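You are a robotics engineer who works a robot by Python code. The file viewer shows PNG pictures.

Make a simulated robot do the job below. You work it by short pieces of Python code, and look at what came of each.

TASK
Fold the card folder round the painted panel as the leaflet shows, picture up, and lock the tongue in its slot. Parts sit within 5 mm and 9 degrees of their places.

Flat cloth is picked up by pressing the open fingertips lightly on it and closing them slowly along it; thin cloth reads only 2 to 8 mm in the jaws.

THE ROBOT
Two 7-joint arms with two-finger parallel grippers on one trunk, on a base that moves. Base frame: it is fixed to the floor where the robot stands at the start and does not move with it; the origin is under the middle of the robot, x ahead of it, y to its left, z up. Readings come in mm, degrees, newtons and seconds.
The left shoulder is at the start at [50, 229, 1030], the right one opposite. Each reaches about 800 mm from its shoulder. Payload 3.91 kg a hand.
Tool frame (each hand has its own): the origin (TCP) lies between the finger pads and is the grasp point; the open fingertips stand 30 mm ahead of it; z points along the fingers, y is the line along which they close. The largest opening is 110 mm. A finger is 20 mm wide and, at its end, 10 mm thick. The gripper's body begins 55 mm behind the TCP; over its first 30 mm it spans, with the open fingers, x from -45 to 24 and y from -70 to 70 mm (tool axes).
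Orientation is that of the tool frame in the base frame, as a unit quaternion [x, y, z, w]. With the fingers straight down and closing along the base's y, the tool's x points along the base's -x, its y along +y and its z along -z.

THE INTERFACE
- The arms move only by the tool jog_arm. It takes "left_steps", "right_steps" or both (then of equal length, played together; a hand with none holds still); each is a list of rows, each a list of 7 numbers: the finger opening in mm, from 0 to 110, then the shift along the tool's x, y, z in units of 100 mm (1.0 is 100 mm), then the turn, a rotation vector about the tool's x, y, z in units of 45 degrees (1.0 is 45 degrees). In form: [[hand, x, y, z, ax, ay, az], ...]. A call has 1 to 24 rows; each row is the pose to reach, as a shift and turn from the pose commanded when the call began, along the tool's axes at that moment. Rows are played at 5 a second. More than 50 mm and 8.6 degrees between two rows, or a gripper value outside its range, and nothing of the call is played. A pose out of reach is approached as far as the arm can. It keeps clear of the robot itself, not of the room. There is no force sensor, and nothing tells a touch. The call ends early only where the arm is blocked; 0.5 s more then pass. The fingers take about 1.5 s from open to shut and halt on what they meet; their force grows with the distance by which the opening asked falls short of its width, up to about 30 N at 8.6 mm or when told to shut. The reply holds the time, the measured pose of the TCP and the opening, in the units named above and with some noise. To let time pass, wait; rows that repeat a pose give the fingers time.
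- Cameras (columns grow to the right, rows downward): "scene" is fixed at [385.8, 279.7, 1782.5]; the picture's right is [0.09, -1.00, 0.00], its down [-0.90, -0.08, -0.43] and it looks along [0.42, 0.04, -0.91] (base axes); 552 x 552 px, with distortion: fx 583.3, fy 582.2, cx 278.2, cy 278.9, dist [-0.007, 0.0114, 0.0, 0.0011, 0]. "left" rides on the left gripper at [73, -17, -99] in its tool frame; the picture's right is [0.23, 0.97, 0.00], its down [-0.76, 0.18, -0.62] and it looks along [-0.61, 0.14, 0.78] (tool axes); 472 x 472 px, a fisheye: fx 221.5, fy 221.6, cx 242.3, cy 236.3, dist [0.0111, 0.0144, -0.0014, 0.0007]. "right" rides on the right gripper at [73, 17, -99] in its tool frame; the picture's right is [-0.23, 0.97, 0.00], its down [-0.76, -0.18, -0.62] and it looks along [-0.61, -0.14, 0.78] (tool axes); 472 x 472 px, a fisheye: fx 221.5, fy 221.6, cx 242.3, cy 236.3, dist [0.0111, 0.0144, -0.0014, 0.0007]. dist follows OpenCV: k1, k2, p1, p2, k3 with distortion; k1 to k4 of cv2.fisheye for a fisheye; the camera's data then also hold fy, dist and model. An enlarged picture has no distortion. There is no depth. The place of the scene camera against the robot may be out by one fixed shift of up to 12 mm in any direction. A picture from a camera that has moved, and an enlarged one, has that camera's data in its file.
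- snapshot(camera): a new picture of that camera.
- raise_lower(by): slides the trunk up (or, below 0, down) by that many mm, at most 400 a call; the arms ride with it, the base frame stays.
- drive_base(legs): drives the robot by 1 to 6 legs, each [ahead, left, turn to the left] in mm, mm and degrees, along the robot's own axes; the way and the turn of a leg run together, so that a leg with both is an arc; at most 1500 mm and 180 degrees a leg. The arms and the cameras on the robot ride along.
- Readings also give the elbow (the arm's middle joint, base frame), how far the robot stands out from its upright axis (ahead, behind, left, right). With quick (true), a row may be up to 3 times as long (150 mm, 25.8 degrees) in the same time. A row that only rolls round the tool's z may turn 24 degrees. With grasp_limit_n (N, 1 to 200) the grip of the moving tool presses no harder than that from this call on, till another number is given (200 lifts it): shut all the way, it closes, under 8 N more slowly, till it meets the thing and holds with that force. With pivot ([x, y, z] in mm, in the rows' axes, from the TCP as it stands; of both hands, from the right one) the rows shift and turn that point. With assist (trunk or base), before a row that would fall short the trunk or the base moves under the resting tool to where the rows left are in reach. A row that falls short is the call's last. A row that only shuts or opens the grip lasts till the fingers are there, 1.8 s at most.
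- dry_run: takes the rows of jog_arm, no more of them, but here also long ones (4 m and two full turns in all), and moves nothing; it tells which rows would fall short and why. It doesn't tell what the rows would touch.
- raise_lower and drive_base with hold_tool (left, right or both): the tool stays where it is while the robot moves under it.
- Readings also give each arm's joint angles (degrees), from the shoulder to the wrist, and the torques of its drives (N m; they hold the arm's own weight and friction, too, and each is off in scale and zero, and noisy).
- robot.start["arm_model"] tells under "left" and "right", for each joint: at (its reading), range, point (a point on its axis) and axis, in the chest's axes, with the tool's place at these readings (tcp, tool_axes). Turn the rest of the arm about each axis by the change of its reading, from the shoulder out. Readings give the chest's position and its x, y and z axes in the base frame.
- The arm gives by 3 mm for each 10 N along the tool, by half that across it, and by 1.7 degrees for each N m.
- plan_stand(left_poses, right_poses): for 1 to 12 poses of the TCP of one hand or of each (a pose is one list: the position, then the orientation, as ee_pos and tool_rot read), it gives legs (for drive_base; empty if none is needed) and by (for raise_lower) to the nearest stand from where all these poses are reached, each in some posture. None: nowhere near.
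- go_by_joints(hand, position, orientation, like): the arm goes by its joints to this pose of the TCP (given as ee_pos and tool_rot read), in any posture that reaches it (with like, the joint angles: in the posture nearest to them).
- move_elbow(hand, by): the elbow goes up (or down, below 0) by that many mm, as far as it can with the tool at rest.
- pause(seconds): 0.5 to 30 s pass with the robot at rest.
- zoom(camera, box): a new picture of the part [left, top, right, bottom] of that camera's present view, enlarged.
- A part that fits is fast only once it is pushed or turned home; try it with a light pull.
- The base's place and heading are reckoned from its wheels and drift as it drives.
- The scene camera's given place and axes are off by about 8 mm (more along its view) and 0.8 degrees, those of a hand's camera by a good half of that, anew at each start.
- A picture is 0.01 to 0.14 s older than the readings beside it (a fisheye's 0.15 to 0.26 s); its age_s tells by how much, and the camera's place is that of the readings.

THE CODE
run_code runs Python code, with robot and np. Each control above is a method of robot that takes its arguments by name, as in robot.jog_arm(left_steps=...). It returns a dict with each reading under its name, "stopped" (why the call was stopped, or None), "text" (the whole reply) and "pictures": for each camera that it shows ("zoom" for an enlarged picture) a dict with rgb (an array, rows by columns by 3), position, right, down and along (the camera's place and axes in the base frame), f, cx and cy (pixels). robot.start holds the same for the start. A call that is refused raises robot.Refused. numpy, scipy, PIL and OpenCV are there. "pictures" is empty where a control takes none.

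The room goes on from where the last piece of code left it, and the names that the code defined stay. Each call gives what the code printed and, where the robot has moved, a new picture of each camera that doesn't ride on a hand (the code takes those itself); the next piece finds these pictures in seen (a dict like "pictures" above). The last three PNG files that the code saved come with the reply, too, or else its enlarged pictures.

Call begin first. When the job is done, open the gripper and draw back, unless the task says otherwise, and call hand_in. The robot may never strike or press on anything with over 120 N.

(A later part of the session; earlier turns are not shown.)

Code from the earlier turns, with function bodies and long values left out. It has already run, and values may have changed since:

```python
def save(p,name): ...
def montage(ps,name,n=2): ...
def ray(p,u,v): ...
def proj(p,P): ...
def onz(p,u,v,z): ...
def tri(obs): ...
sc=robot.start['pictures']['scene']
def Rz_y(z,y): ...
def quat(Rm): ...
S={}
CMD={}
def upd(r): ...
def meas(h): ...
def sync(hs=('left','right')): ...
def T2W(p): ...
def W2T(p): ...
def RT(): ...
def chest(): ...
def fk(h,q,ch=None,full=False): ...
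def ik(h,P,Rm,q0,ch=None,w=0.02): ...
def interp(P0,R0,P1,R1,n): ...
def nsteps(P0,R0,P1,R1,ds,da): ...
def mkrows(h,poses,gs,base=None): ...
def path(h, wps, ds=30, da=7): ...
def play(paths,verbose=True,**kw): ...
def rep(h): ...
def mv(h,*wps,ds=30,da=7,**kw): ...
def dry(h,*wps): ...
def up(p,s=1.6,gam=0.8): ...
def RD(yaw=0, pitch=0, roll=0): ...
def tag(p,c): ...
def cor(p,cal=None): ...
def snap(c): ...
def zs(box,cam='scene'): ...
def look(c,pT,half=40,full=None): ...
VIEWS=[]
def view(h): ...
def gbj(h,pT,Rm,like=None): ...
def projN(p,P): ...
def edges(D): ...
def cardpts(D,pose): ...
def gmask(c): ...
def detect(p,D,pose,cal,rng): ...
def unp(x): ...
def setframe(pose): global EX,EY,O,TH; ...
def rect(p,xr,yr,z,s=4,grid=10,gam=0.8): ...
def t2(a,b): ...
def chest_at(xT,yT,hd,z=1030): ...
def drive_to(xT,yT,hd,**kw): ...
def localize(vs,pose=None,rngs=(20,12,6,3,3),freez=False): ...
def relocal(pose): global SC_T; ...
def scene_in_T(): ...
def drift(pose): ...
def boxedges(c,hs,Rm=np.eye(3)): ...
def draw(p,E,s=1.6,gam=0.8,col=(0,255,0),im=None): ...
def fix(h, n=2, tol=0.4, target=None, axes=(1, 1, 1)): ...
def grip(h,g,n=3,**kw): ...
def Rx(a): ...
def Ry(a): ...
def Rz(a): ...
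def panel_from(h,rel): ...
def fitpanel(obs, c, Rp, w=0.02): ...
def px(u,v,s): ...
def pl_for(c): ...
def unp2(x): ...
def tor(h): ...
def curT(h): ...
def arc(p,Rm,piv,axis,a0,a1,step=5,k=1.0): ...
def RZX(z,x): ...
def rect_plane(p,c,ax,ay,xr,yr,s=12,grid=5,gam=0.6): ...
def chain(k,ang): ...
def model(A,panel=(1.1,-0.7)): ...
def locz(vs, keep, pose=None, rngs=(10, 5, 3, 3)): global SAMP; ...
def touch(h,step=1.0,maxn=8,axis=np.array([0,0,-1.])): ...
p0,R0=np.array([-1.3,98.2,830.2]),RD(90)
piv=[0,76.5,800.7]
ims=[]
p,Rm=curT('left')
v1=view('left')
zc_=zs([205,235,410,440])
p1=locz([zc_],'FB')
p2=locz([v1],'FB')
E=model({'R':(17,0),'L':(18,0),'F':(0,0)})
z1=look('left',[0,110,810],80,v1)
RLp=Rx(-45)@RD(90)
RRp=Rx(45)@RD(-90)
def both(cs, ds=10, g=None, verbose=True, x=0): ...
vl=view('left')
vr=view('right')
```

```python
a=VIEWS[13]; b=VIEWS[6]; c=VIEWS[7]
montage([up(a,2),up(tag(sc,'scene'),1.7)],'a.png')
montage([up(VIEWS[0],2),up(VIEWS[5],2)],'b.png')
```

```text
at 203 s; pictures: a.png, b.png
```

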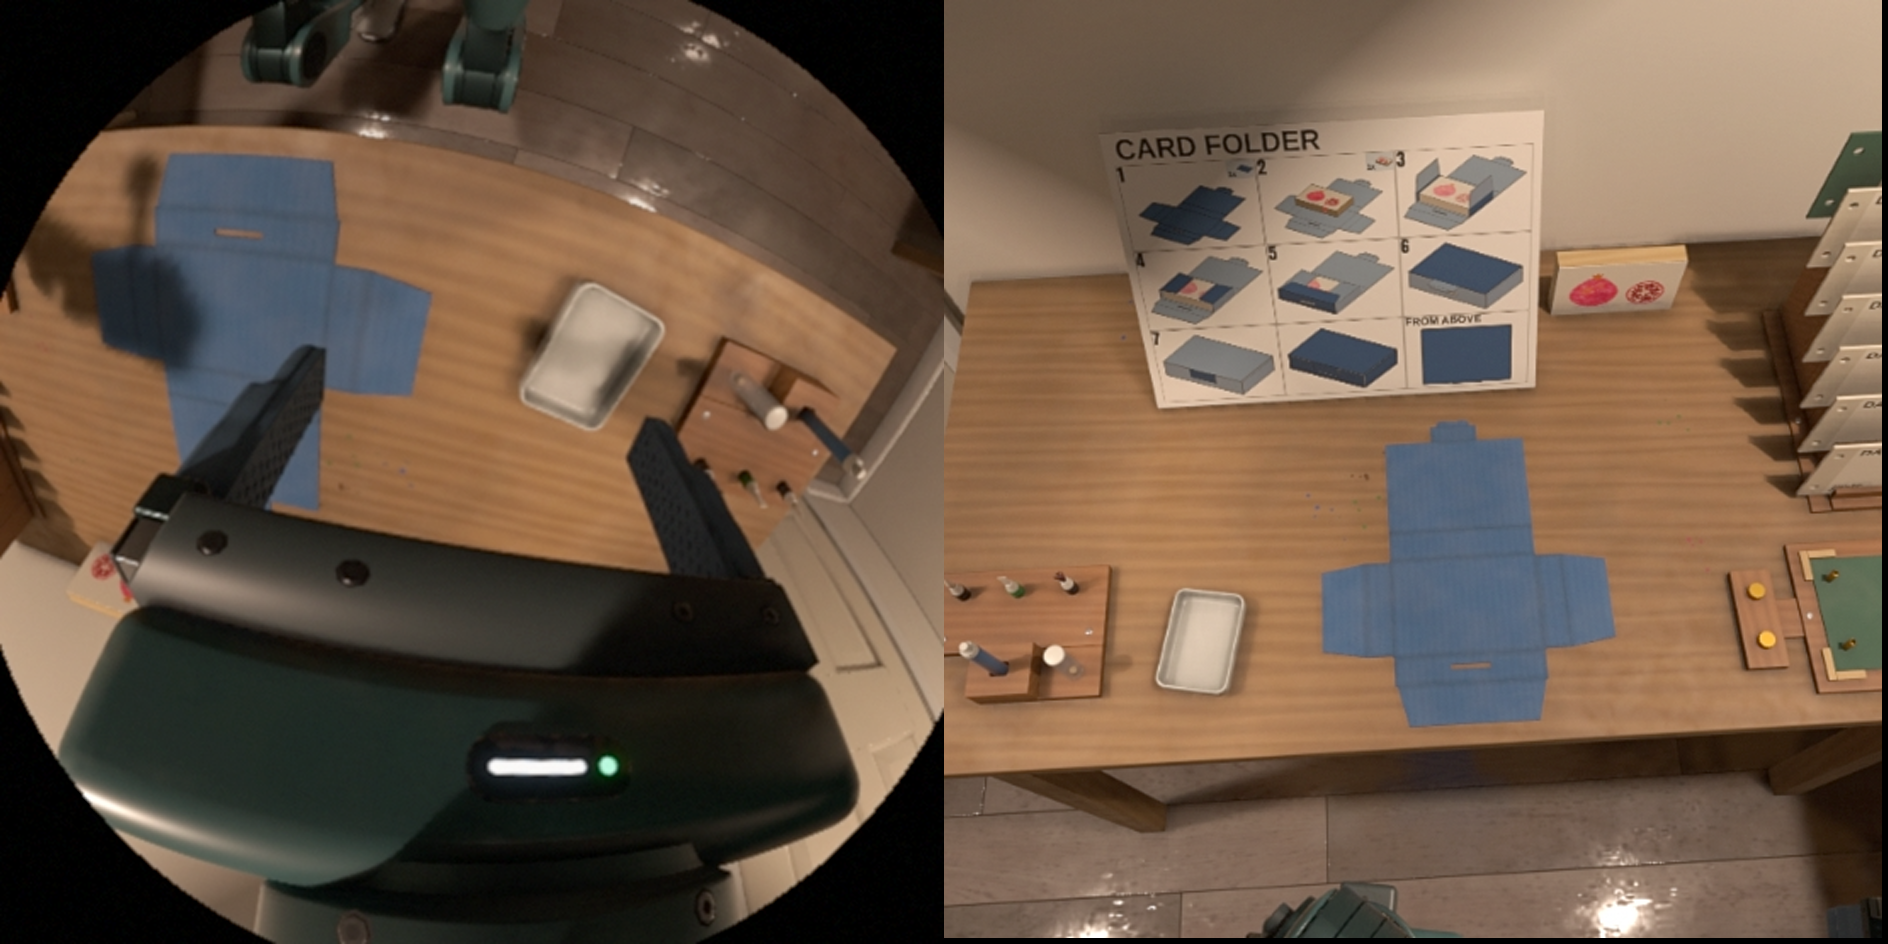

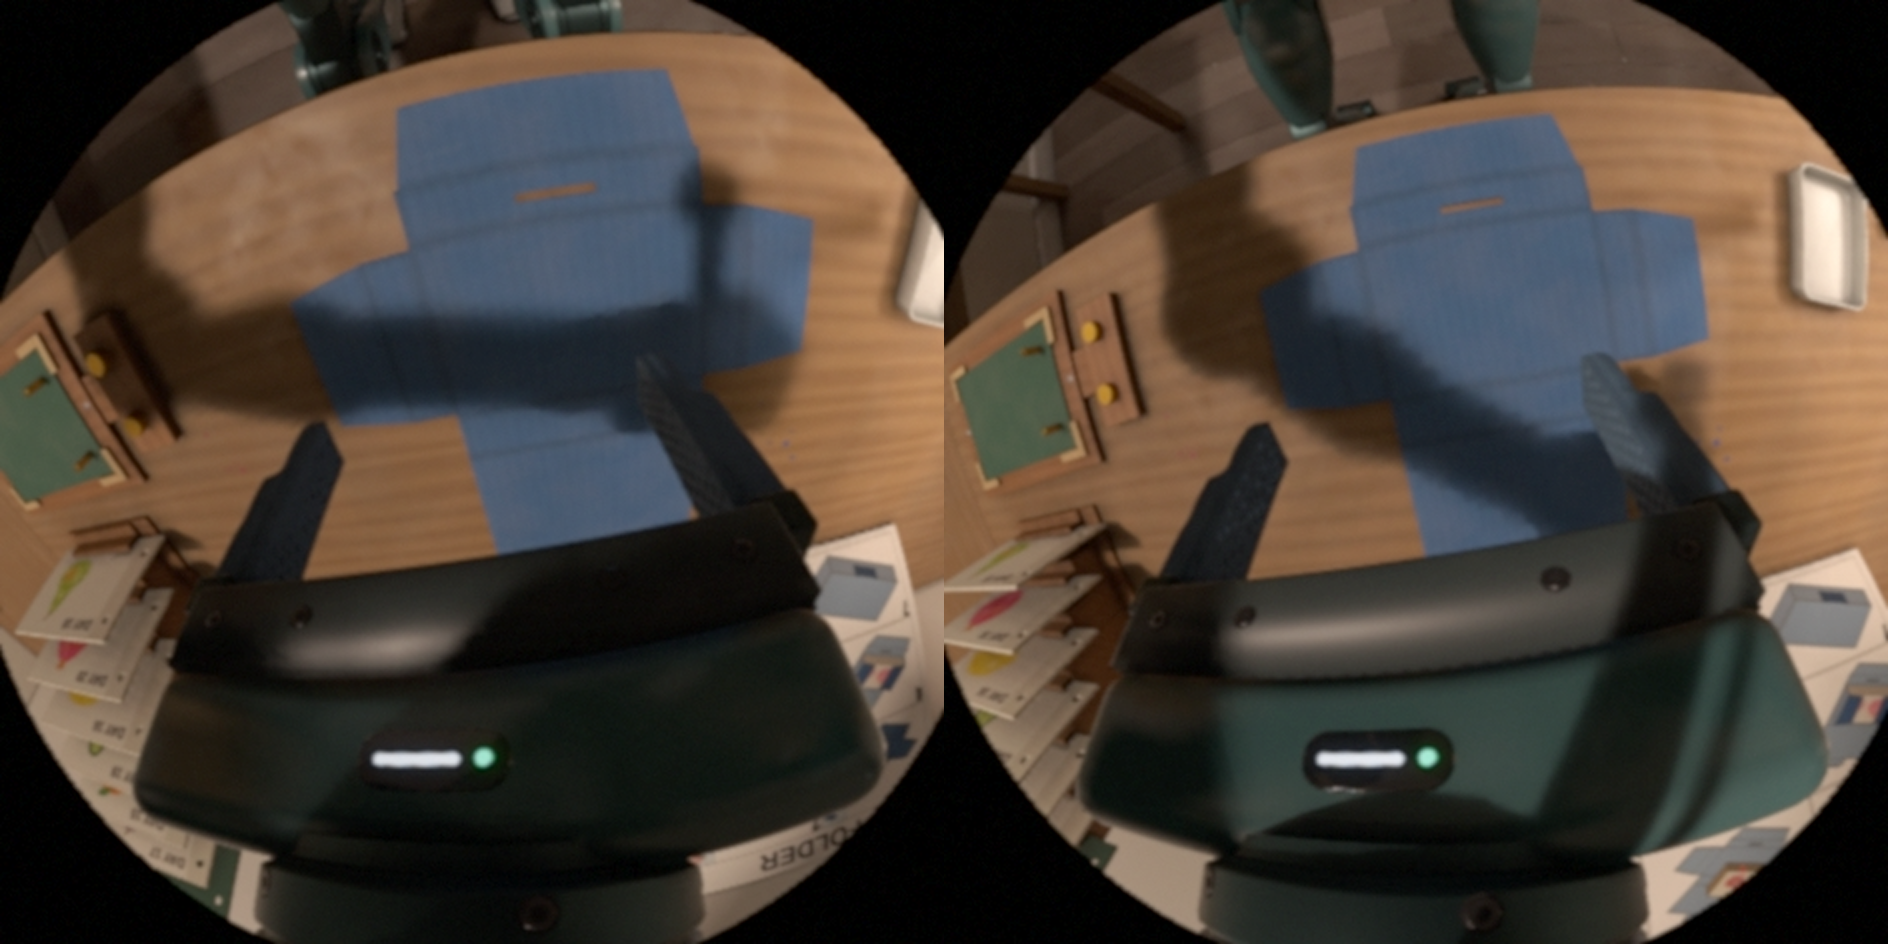

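```python
qa=cor(VIEWS[13]); qs=cor(tag(sc,'scene')); q0=cor(VIEWS[0]); q5=cor(VIEWS[5])
def tt(*obs):
    X,e=tri([(p,u,v) for p,u,v in obs]); return W2T(X),e
def s_(u,v): return (qs,(u-944)/1.7,v/1.7)
print('pen',tt((qa,855/2,464/2),s_(967,651)))
print('bottle',tt((qa,777/2,418/2),s_(1054,656)))
print('tray',tt((qa,590/2,282/2),s_(1222,693)),tt((qa,664/2,328/2),s_(1158,685)))
print('knob',tt((q0,95/2,363/2),s_(1767,639)))
print('card1',tt((q0,107/2,643/2),s_(1838,448)),tt((q0,165/2,536/2),s_(1797,494)))
```

```text
pen (array([-51.1, 441.5, 906. ]), [0.4, 0.4])
bottle (array([-51.8, 374.1, 876. ]), [0.8, 0.8])
tray (array([-83.4, 229.6, 822.3]), [1.0, 1.0]) (array([-70.4, 291.4, 821.3]), [2.0, 2.0])
knob (array([ -66.2, -300.3,  821.4]), [0.4, 0.4])
card1 (array([  91.1, -370.1,  919.5]), [2.4, 2.4]) (array([  90.4, -368.7,  809.5]), [0.9, 0.9])
at 203 s; pictures: none, as the robot has not moved
```

```python
play({'right':[(CMD['right'][0],CMD['right'][1],36)]*2},grasp_limit_n=30,verbose=False)
both([(152,840),(152,818)],ds=15)
def corner(h):
    P,Rm=meas(h); return W2T(P+Rm@[10,0,30])
print(corner('left'),corner('right'))
vl=view('left'); vr=view('right'); 
E=model({'R':(17,0),'L':(17,0)},(-0.5,-2))
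montage([draw(look('left',[0,135,820],70,vl),E,1.8),draw(look('right',[0,-135,820],70,vr),E,1.8)],'a.png')
```

```text
left T [ -1.5 182.  833.1] err [-1.5  1.8  1.5] aerr 0.1 grip 36.1 q [  92.   65. -106.  106.  -50.   51.  -68.] elbowT [-231.  495. 1040.]
right T [   0.3 -180.9  831.3] err [ 0.3 -0.7 -1.1] aerr 0.2 grip 36.1 q [  89.   63. -102.  106.  -53.   51.  -65.] elbowT [-230. -504. 1032.]
[ -1.5 153.7 819. ] [   0.3 -152.7  817.1]
at 207 s; pictures: scene, a.png
```

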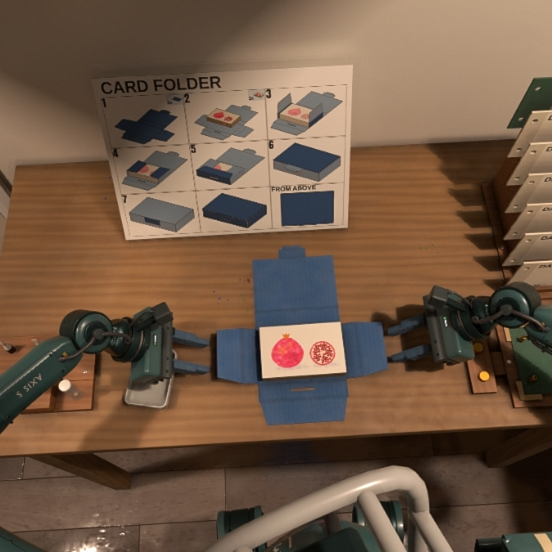

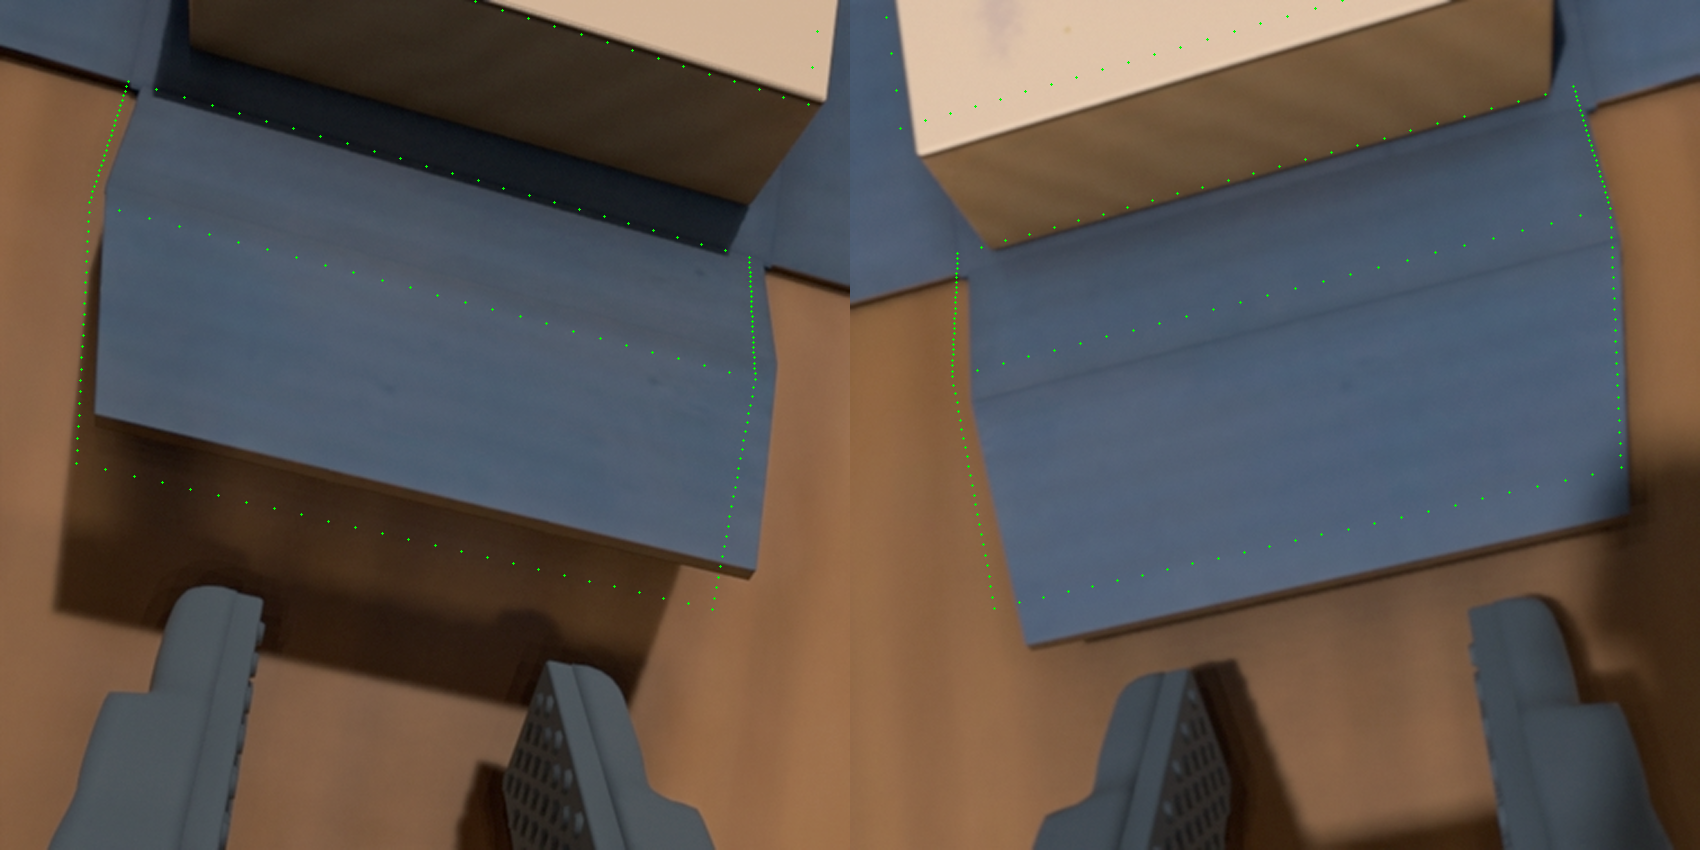

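```python
def locf(v,keep):
    global localize
    _l=localize
    def l2(vs,pose=None,rngs=(10,5,3,3)): return _l(vs,pose,rngs,True)
    localize=l2
    try: return locz([v],keep)
    finally: localize=_l
zc_=zs([205,235,410,440]); locz([zc_],'FB')
pl_=locf(vl,'FB'); pr_=locf(vr,'FB')
E=model({'R':(17,0),'L':(17,0),'F':(0,0),'B':(0,0,0,0)},(-0.5,-2))
montage([draw(vl,E,2),draw(vr,E,2)],'a.png'); montage([draw(zc_,E,2)],'b.png',1)
```

```text
pose [-0.12, -0.51, -0.03, 802.0] [110] med 0.09
pose [-1.69, 0.37, 0.19, 802.18] [80] med 0.10
pose [1.33, -3.13, -0.05, 801.57] [83] med 0.07
at 207 s; pictures: a.png, b.png
```

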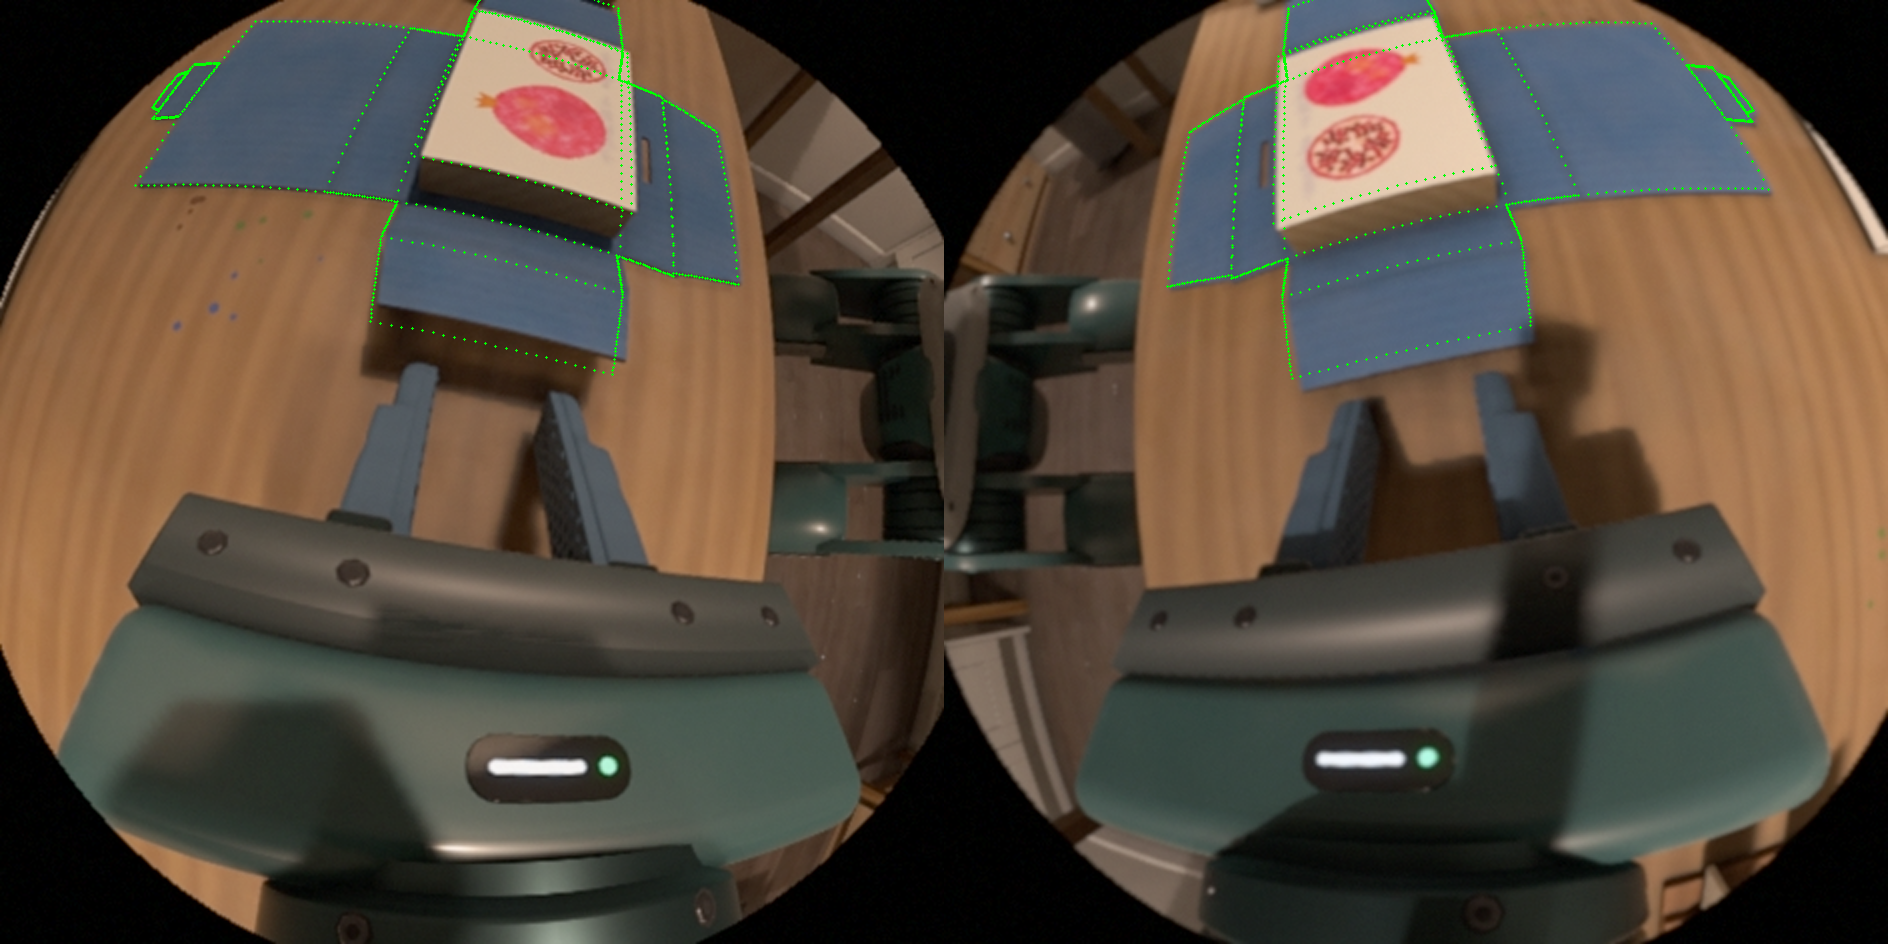

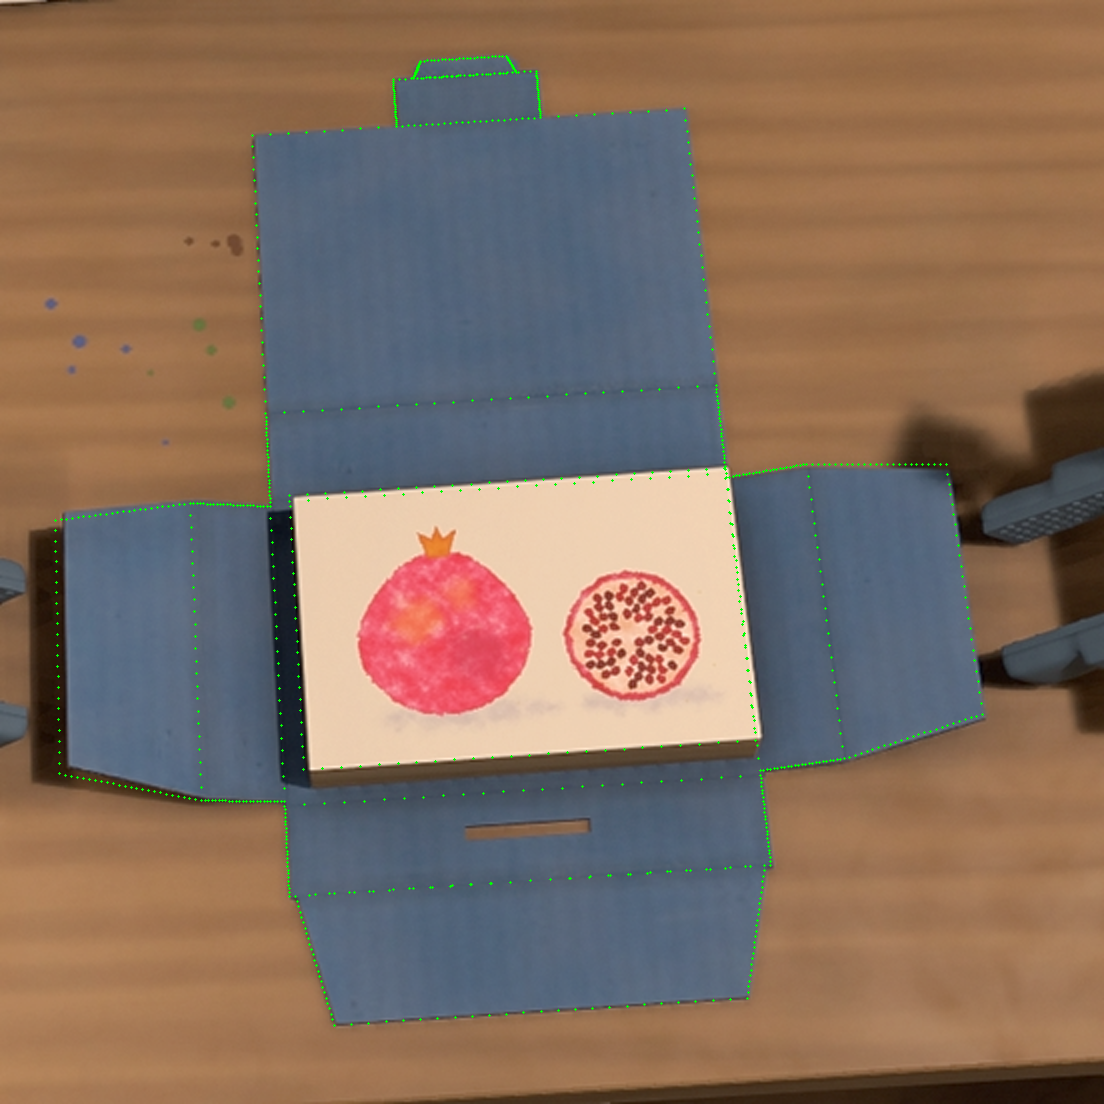

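```python
OFF={'left':np.array([-1.5,0.4,0.]),'right':np.array([1.2,-3.0,0.])}
def both2(cl,cr,ds=10,g=None,verbose=True,x=0):
    wl=[(np.array([x,c[0],c[1]-1.0])+OFF['left']-RLp@[10,0,30],RLp,g) for c in cl]; wr=[(np.array([x,-c[0],c[1]+0.6])+OFF['right']-RRp@[10,0,30],RRp,g) for c in cr]
    return play({'left':path('left',wl,ds),'right':path('right',wr,ds)},verbose=verbose)
def pol(r,a,c=(75,801.5)): return (c[0]+r*np.cos(np.radians(a)),c[1]+r*np.sin(np.radians(a)))
both2([(146,817),(141,817),(138,817.5)],[(146,816),(141,816),(139.5,816)])
print(corner('left'),corner('right'))
cs=[pol(66,a) for a in np.arange(16,56,4)]
both2(cs,cs)
print(corner('left'),corner('right'))
vl=view('left'); vr=view('right')
montage([up(vl,1.8),up(vr,1.8)],'a.png'); montage([up(zs([205,270,410,440]),1.6)],'b.png',1)
```

```text
left T [ -1.8 167.5 832. ] err [-0.3  0.8  1.4] aerr 0.1 grip 36.1 q [  92.   64. -106.  107.  -52.   50.  -66.] elbowT [-221.  491. 1038.]
right T [   1.5 -171.4  829.9] err [ 0.3 -0.6 -0.8] aerr 0.2 grip 36.1 q [  89.   61. -102.  106.  -54.   50.  -64.] elbowT [-218. -498. 1030.]
[ -1.8 139.3 817.8] [   1.5 -143.2  815.7]
left T [ -0.9 143.4 867.4] err [ 0.6 -0.9  0.7] aerr 0.1 grip 36.1 q [  96.   62. -104.  110.  -52.   51.  -59.] elbowT [-216.  482. 1053.]
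right T [   2.6 -146.4  866.6] err [ 1.4  0.5 -1.7] aerr 0.2 grip 36.1 q [  93.   58. -100.  108.  -55.   51.  -56.] elbowT [-208. -491. 1048.]
[ -0.9 115.2 853.2] [   2.6 -118.2  852.4]
at 212 s; pictures: scene, a.png, b.png
```

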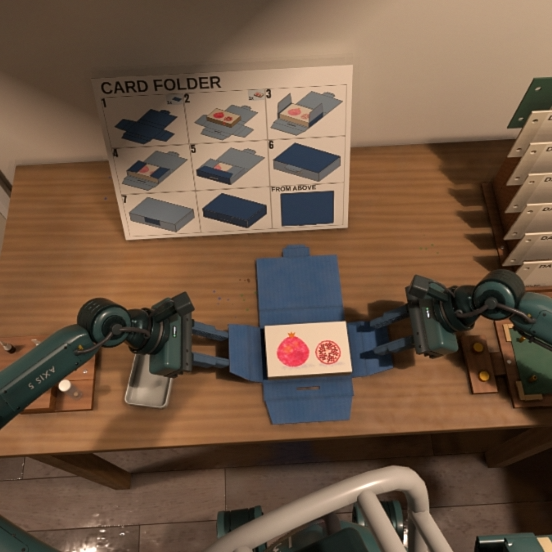

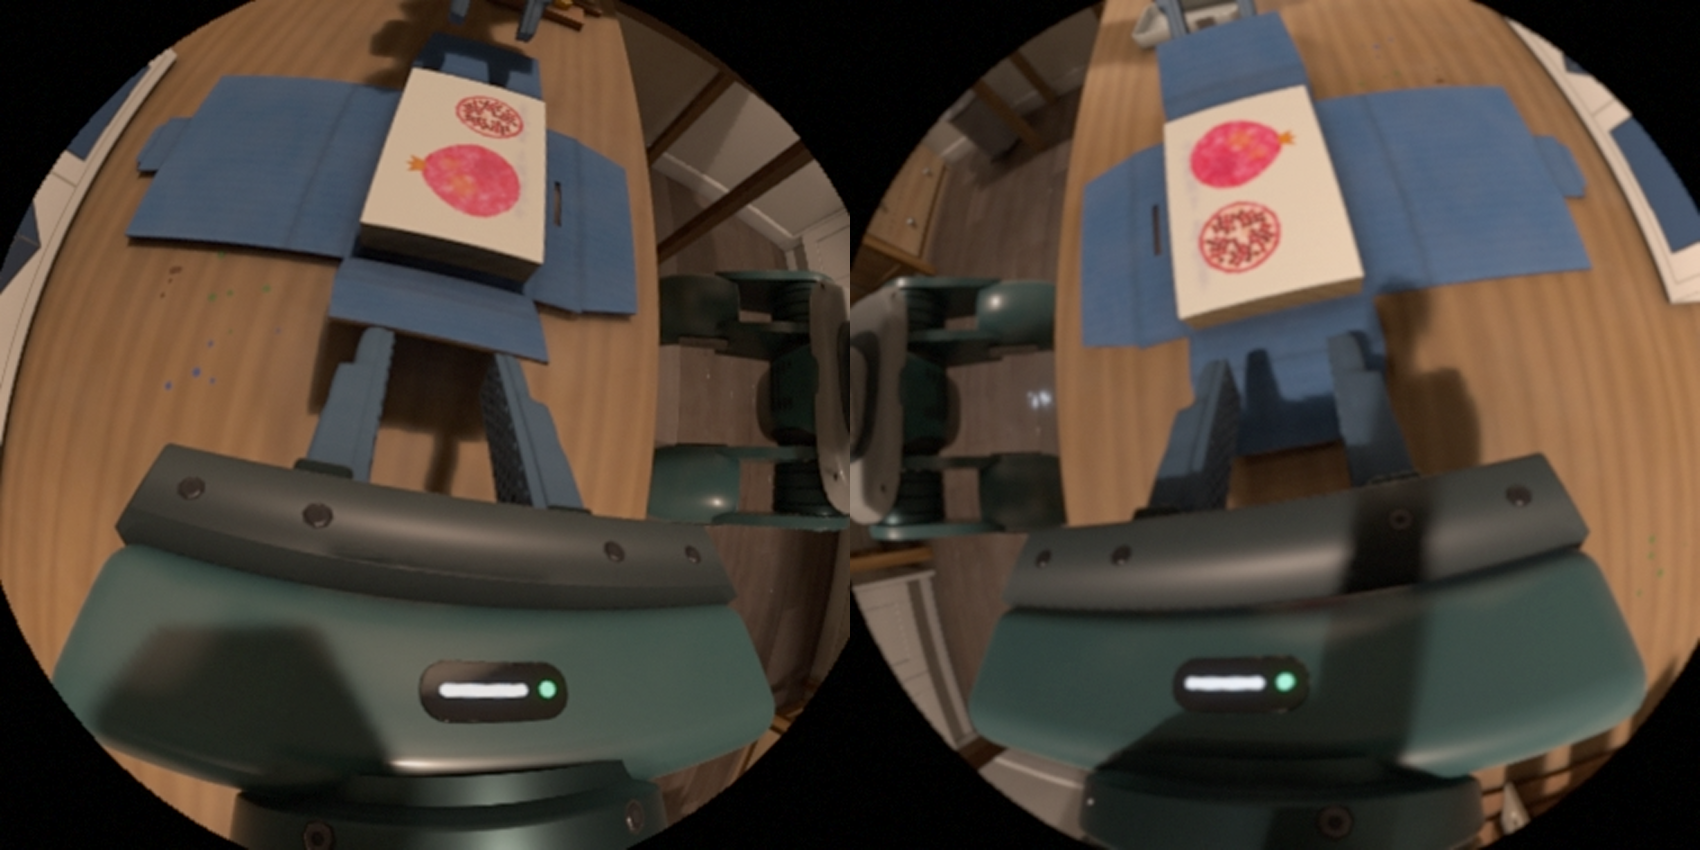

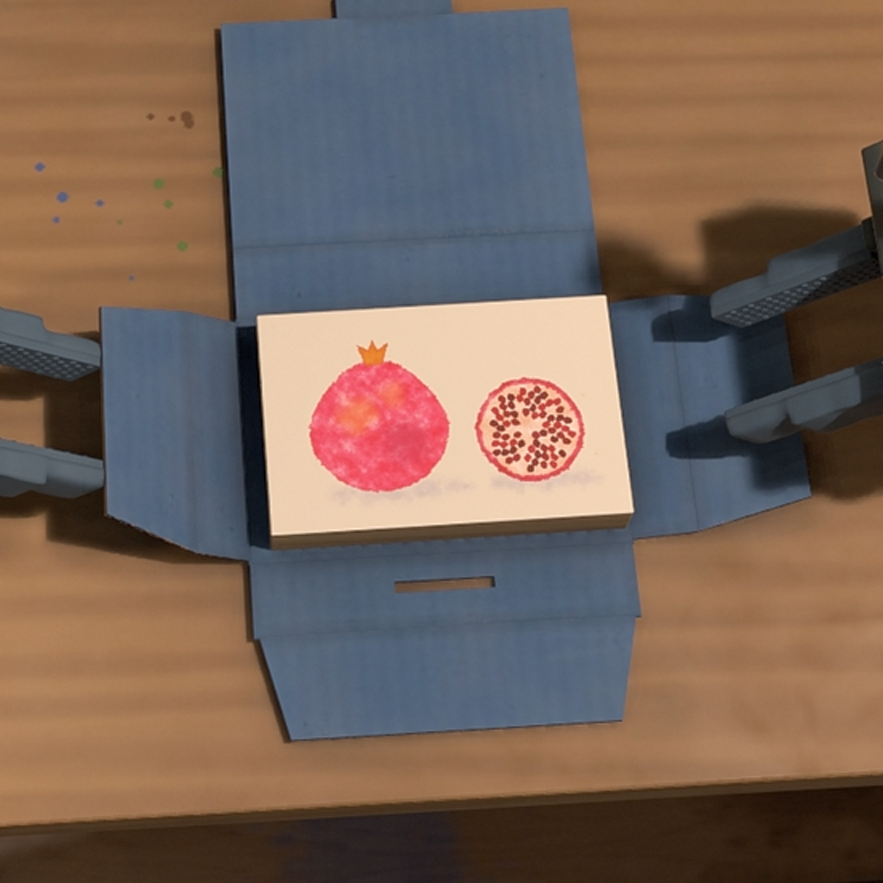

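```python
def tipmv(h,pts,Rm,loc,g=None,ds=10,**kw):
    return mv(h,*[(np.array(p,float)-Rm@np.array(loc,float),Rm,g) for p in pts],ds=ds,**kw)
def tipat(h,loc):
    P,Rm=meas(h); return W2T(P+Rm@np.array(loc,float))
LOW=[-10,0,30]; UPC=[10,0,30]
tipmv('right',[(2,-110,860),(2,-62,845),(2,-62,829)],RRp,LOW,g=50)
print(tipat('right',LOW))
print(touch('right',1.5,6)); print(tipat('right',LOW))
zc_=zs([205,235,410,440]); p1=locz([zc_],'FB',pose=[0,-10,0,802])
vl=view('left'); p2=locz([vl],'FB',pose=p1)
montage([up(vl,1.8),up(zc_,1.6)],'a.png')
```

```text
right T [  3.  -75.7 857.4] err [1.  0.4 0.1] aerr 0.2 grip 50.6 q [  94.   48. -104.  108.  -60.   43.  -46.] elbowT [-162. -454. 1051.]
[  3.  -61.7 829.1]
[  2.  -76.1 855.8] [  4.1 -75.5 854.7] [12.   1.5  6.   0.4  0.5 -0.6 -0. ]
[  2.  -76.1 854.3] [  3.6 -76.  852.7] [12.1  0.6  6.   0.3  0.4 -0.7  0. ]
[  2.  -76.1 852.8] [  3.5 -75.9 852.2] [11.5  1.4  5.7  0.2  0.5 -0.4 -0. ]
[  2.  -76.1 851.3] [  2.4 -75.7 853.3] [10.2  1.2  4.5  0.1  0.2 -0.3 -0. ]
True
[  2.4 -61.7 825. ]
pose [0.19, -10.82, 0.09, 802.0] [107] med 0.09
pose [-0.08, -9.74, 0.23, 802.0] [109] med 0.09
at 217 s; pictures: scene, a.png
```

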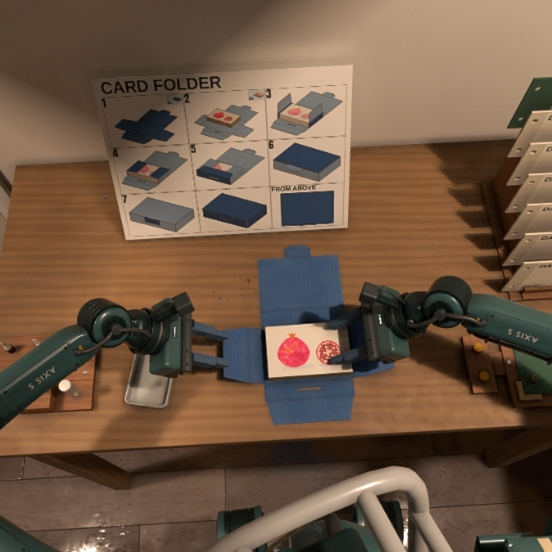

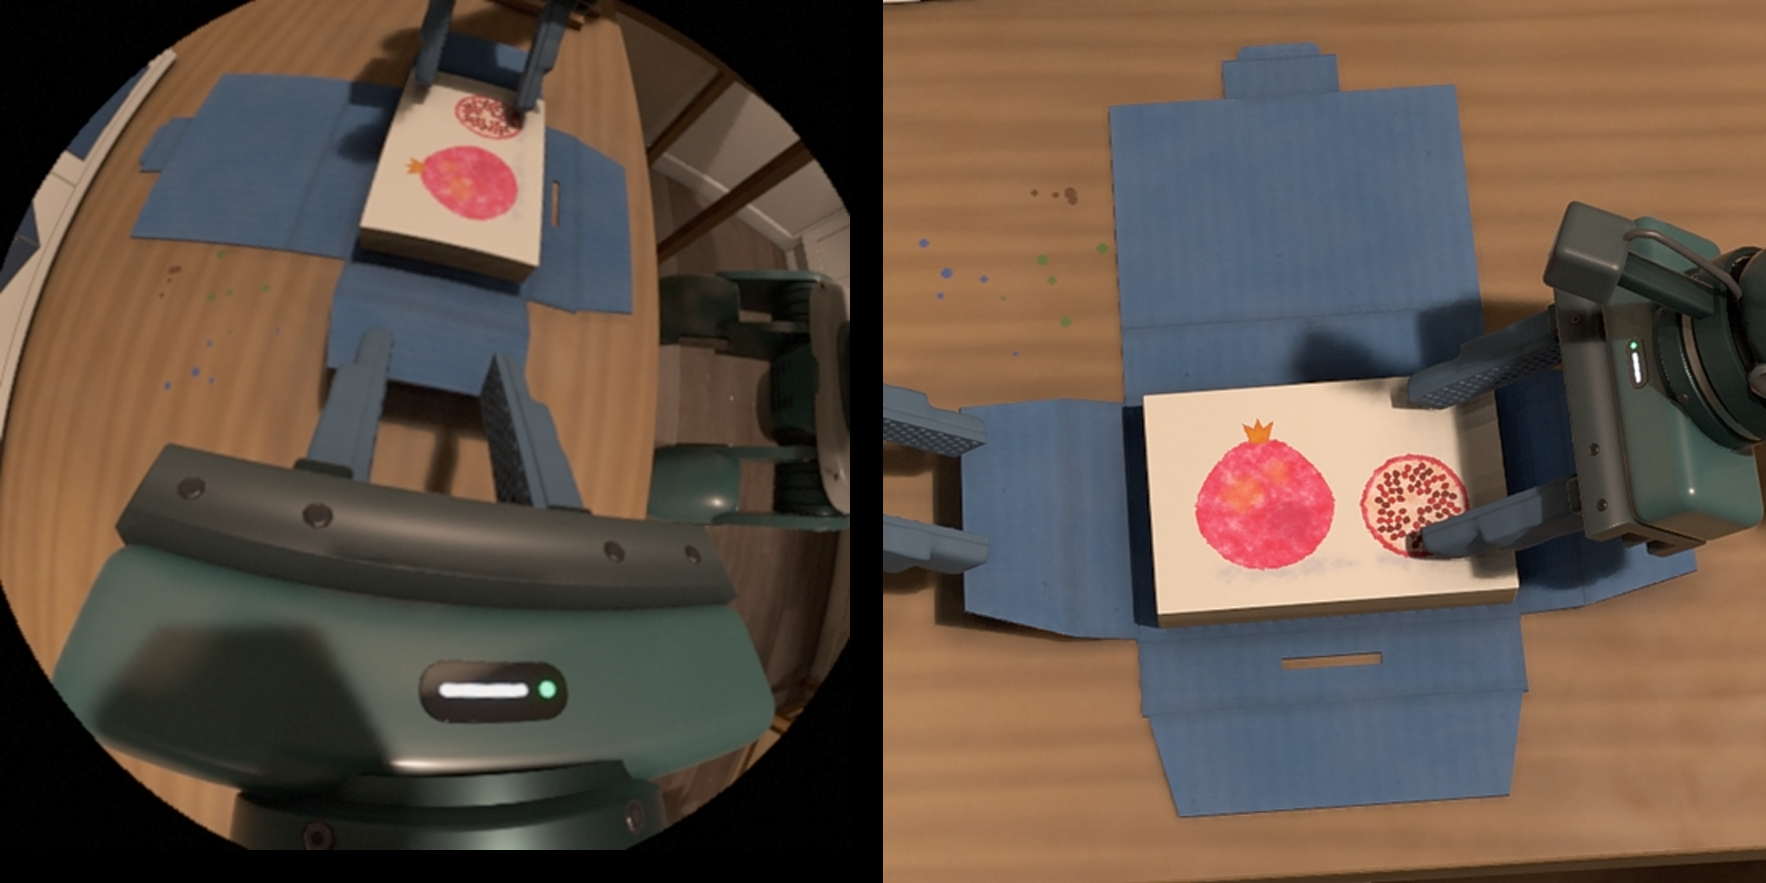

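```python
setframe((p1+p2)/2)
tipmv('right',[(2,-51,832),(2,-20,832),(2,-20,826)],RRp,LOW)
print(touch('right',1.5,6)); print(tipat('right',LOW))
def L_(cs,x=-1): return [(x,c[0],c[1]-1) for c in cs]
tipmv('left',L_([(150,856),(150,820),(121,820)]),RLp,UPC,ds=12)
tipmv('left',L_([pol(50,a) for a in np.arange(24,76,4)]),RLp,UPC)
vl=view('left'); zc_=zs([205,270,410,440]); 
montage([up(vl,1.8),up(zc_,1.6)],'a.png')
```

```text
right T [  2.3 -33.9 852.6] err [ 0.3  0.2 -1.7] aerr 0.3 grip 50.6 q [  94.   43. -104.  107.  -62.   40.  -42.] elbowT [-146. -422. 1050.]
[  2.  -34.1 852.8] [  2.9 -34.6 852.4] [12.   0.8  5.8  0.1  0.3 -0.7 -0. ]
[  2.  -34.1 851.3] [  2.9 -34.6 852.3] [10.7  1.3  4.7  0.   0.2 -0.4 -0.1]
[  2.  -34.1 849.8] [  2.9 -34.7 852.1] [ 9.7  0.8  3.4 -1.2 -0.4 -0.2 -0. ]
True
[  2.9 -20.5 823.8]
left T [ -2.4 150.2 832.3] err [-1.4  0.9 -0.8] aerr 0.2 grip 36.1 q [  93.   60. -107.  108.  -54.   46.  -62.] elbowT [-209.  491. 1044.]
left T [ -2.  120.2 861.4] err [-1.   1.4 -0.8] aerr 0.3 grip 36.1 q [  96.   57. -106.  110.  -55.   46.  -54.] elbowT [-190.  477. 1058.]
at 225 s; pictures: scene, a.png
```

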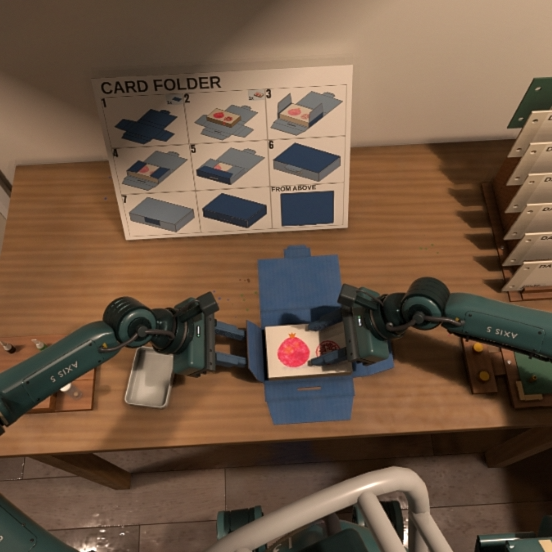

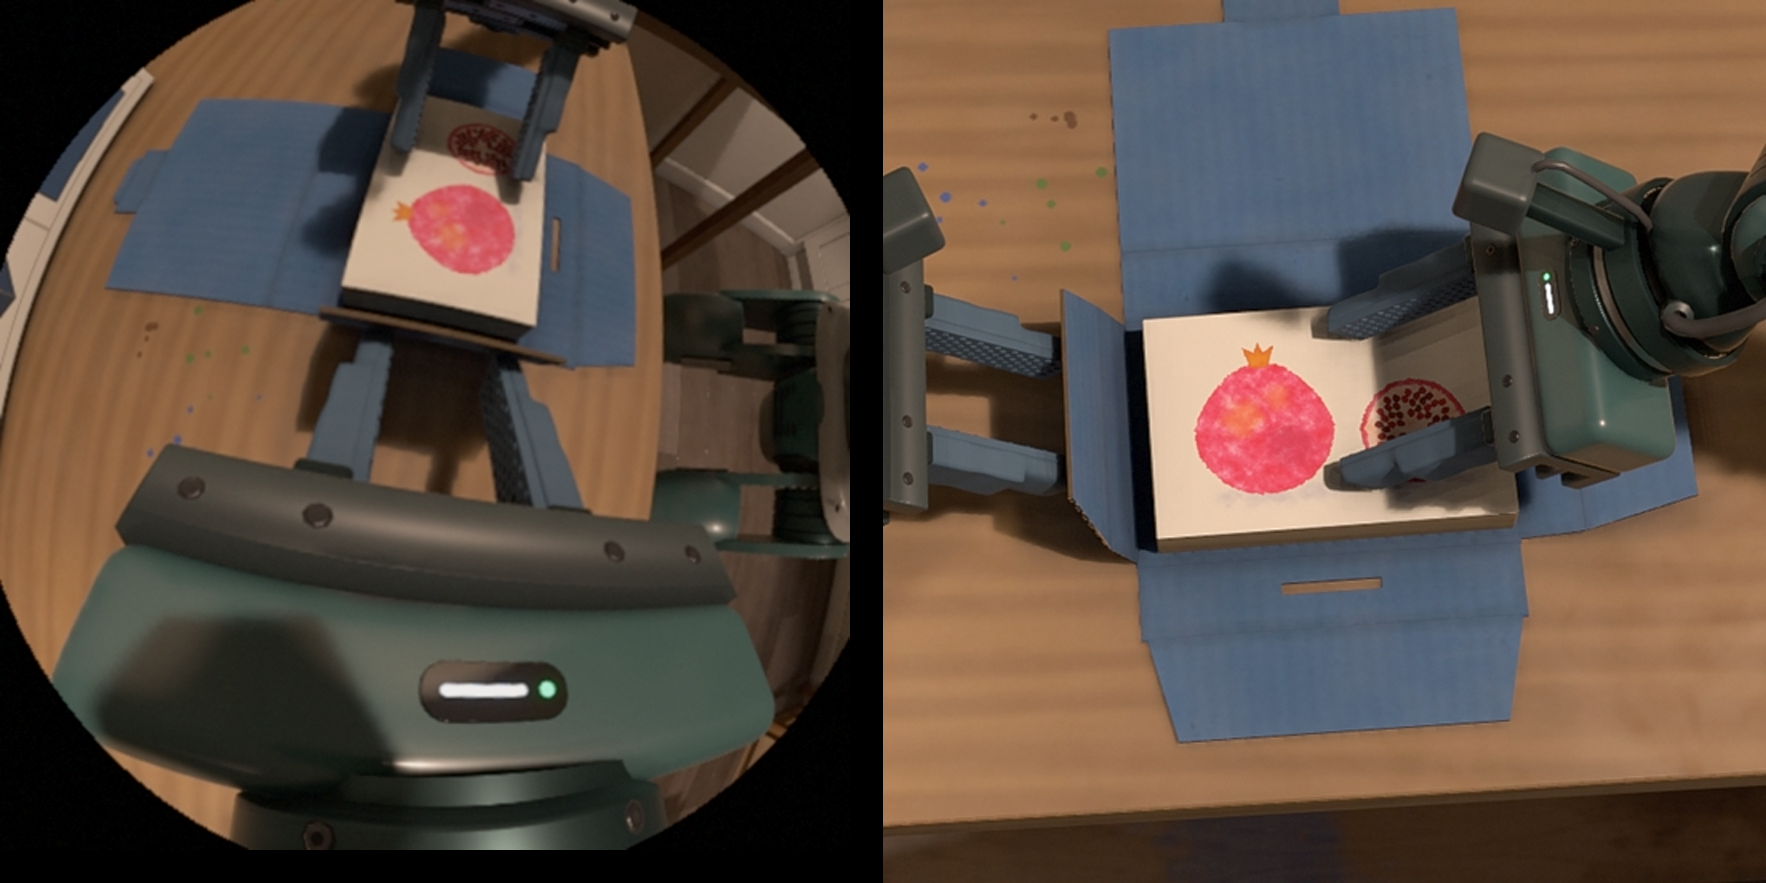

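```python
tipmv('left',L_([pol(50,a) for a in np.arange(76,105,4)]),RLp,UPC)
vl=view('left'); za=zs([235,300,385,420])
upd(robot.pause(seconds=20))
tipmv('left',L_([pol(50,90),pol(52,70),(120,850)]),RLp,UPC)
upd(robot.pause(seconds=2))
vl2=view('left'); zb=zs([235,300,385,420])
montage([draw(vl,model({'L':(99,8)},None),1.6),draw(za,model({'L':(99,8)},None),1.4),draw(vl2,model({'L':(85,0)},None),1.6),draw(zb,model({'L':(85,0)},None),1.4)],'a.png')
```

```text
left T [ -1.5  94.2 864.2] err [-0.5  3.   1. ] aerr 0.1 grip 36.1 q [  96.   52. -106.  110.  -57.   43.  -50.] elbowT [-174.  466. 1056.]
left T [ -3.1 149.8 866. ] err [-2.1  1.5  2.9] aerr 0.3 grip 36.1 q [  98.   61. -106.  110.  -52.   50.  -59.] elbowT [-211.  495. 1051.]
at 252 s; pictures: scene, a.png
```

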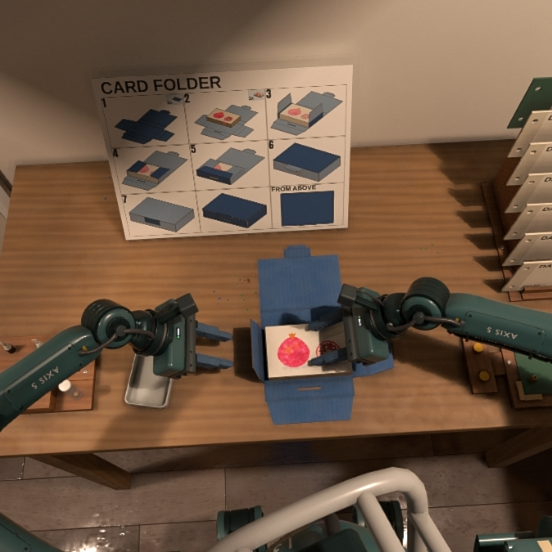

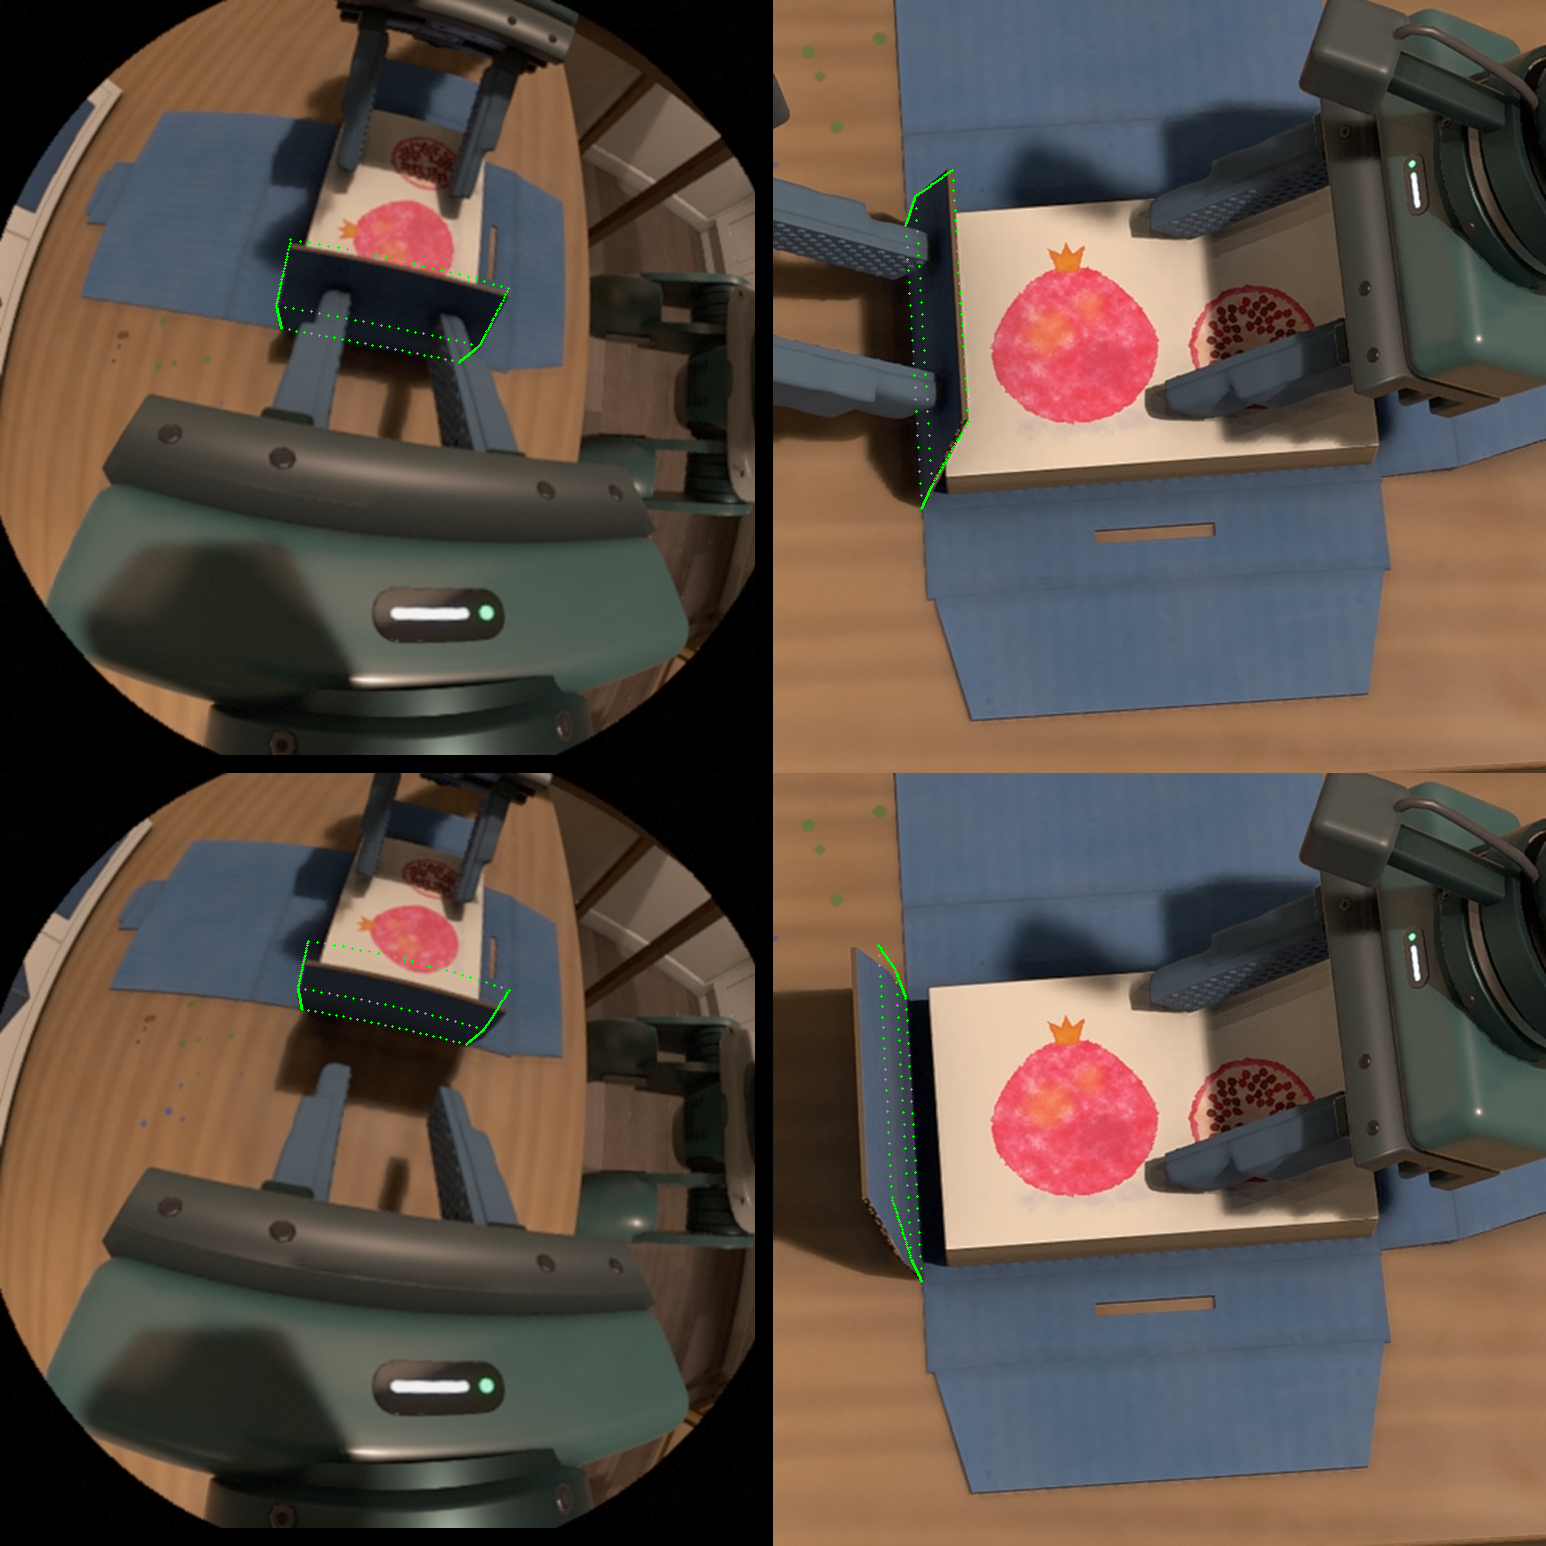

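```python
tipmv('right',[(2,-20,850),(2,-150,890)],RRp,LOW,ds=20)
zc_=zs([205,235,410,440]); p1=locz([zc_],'FB'); 
zz=zs([255,305,365,415])
montage([rect(zz,(-70,70),(-95,95),823.6,5,10)],'a.png',1)
```

```text
right T [   1.7 -164.4  915.7] err [-0.3 -0.2 -2.6] aerr 0.3 grip 50.6 q [ 100.   62. -100.  108.  -50.   59.  -57.] elbowT [-228. -493. 1057.]
pose [0.33, -0.51, -0.09, 802.0] [109] med 0.11
at 254 s; pictures: scene, a.png
```

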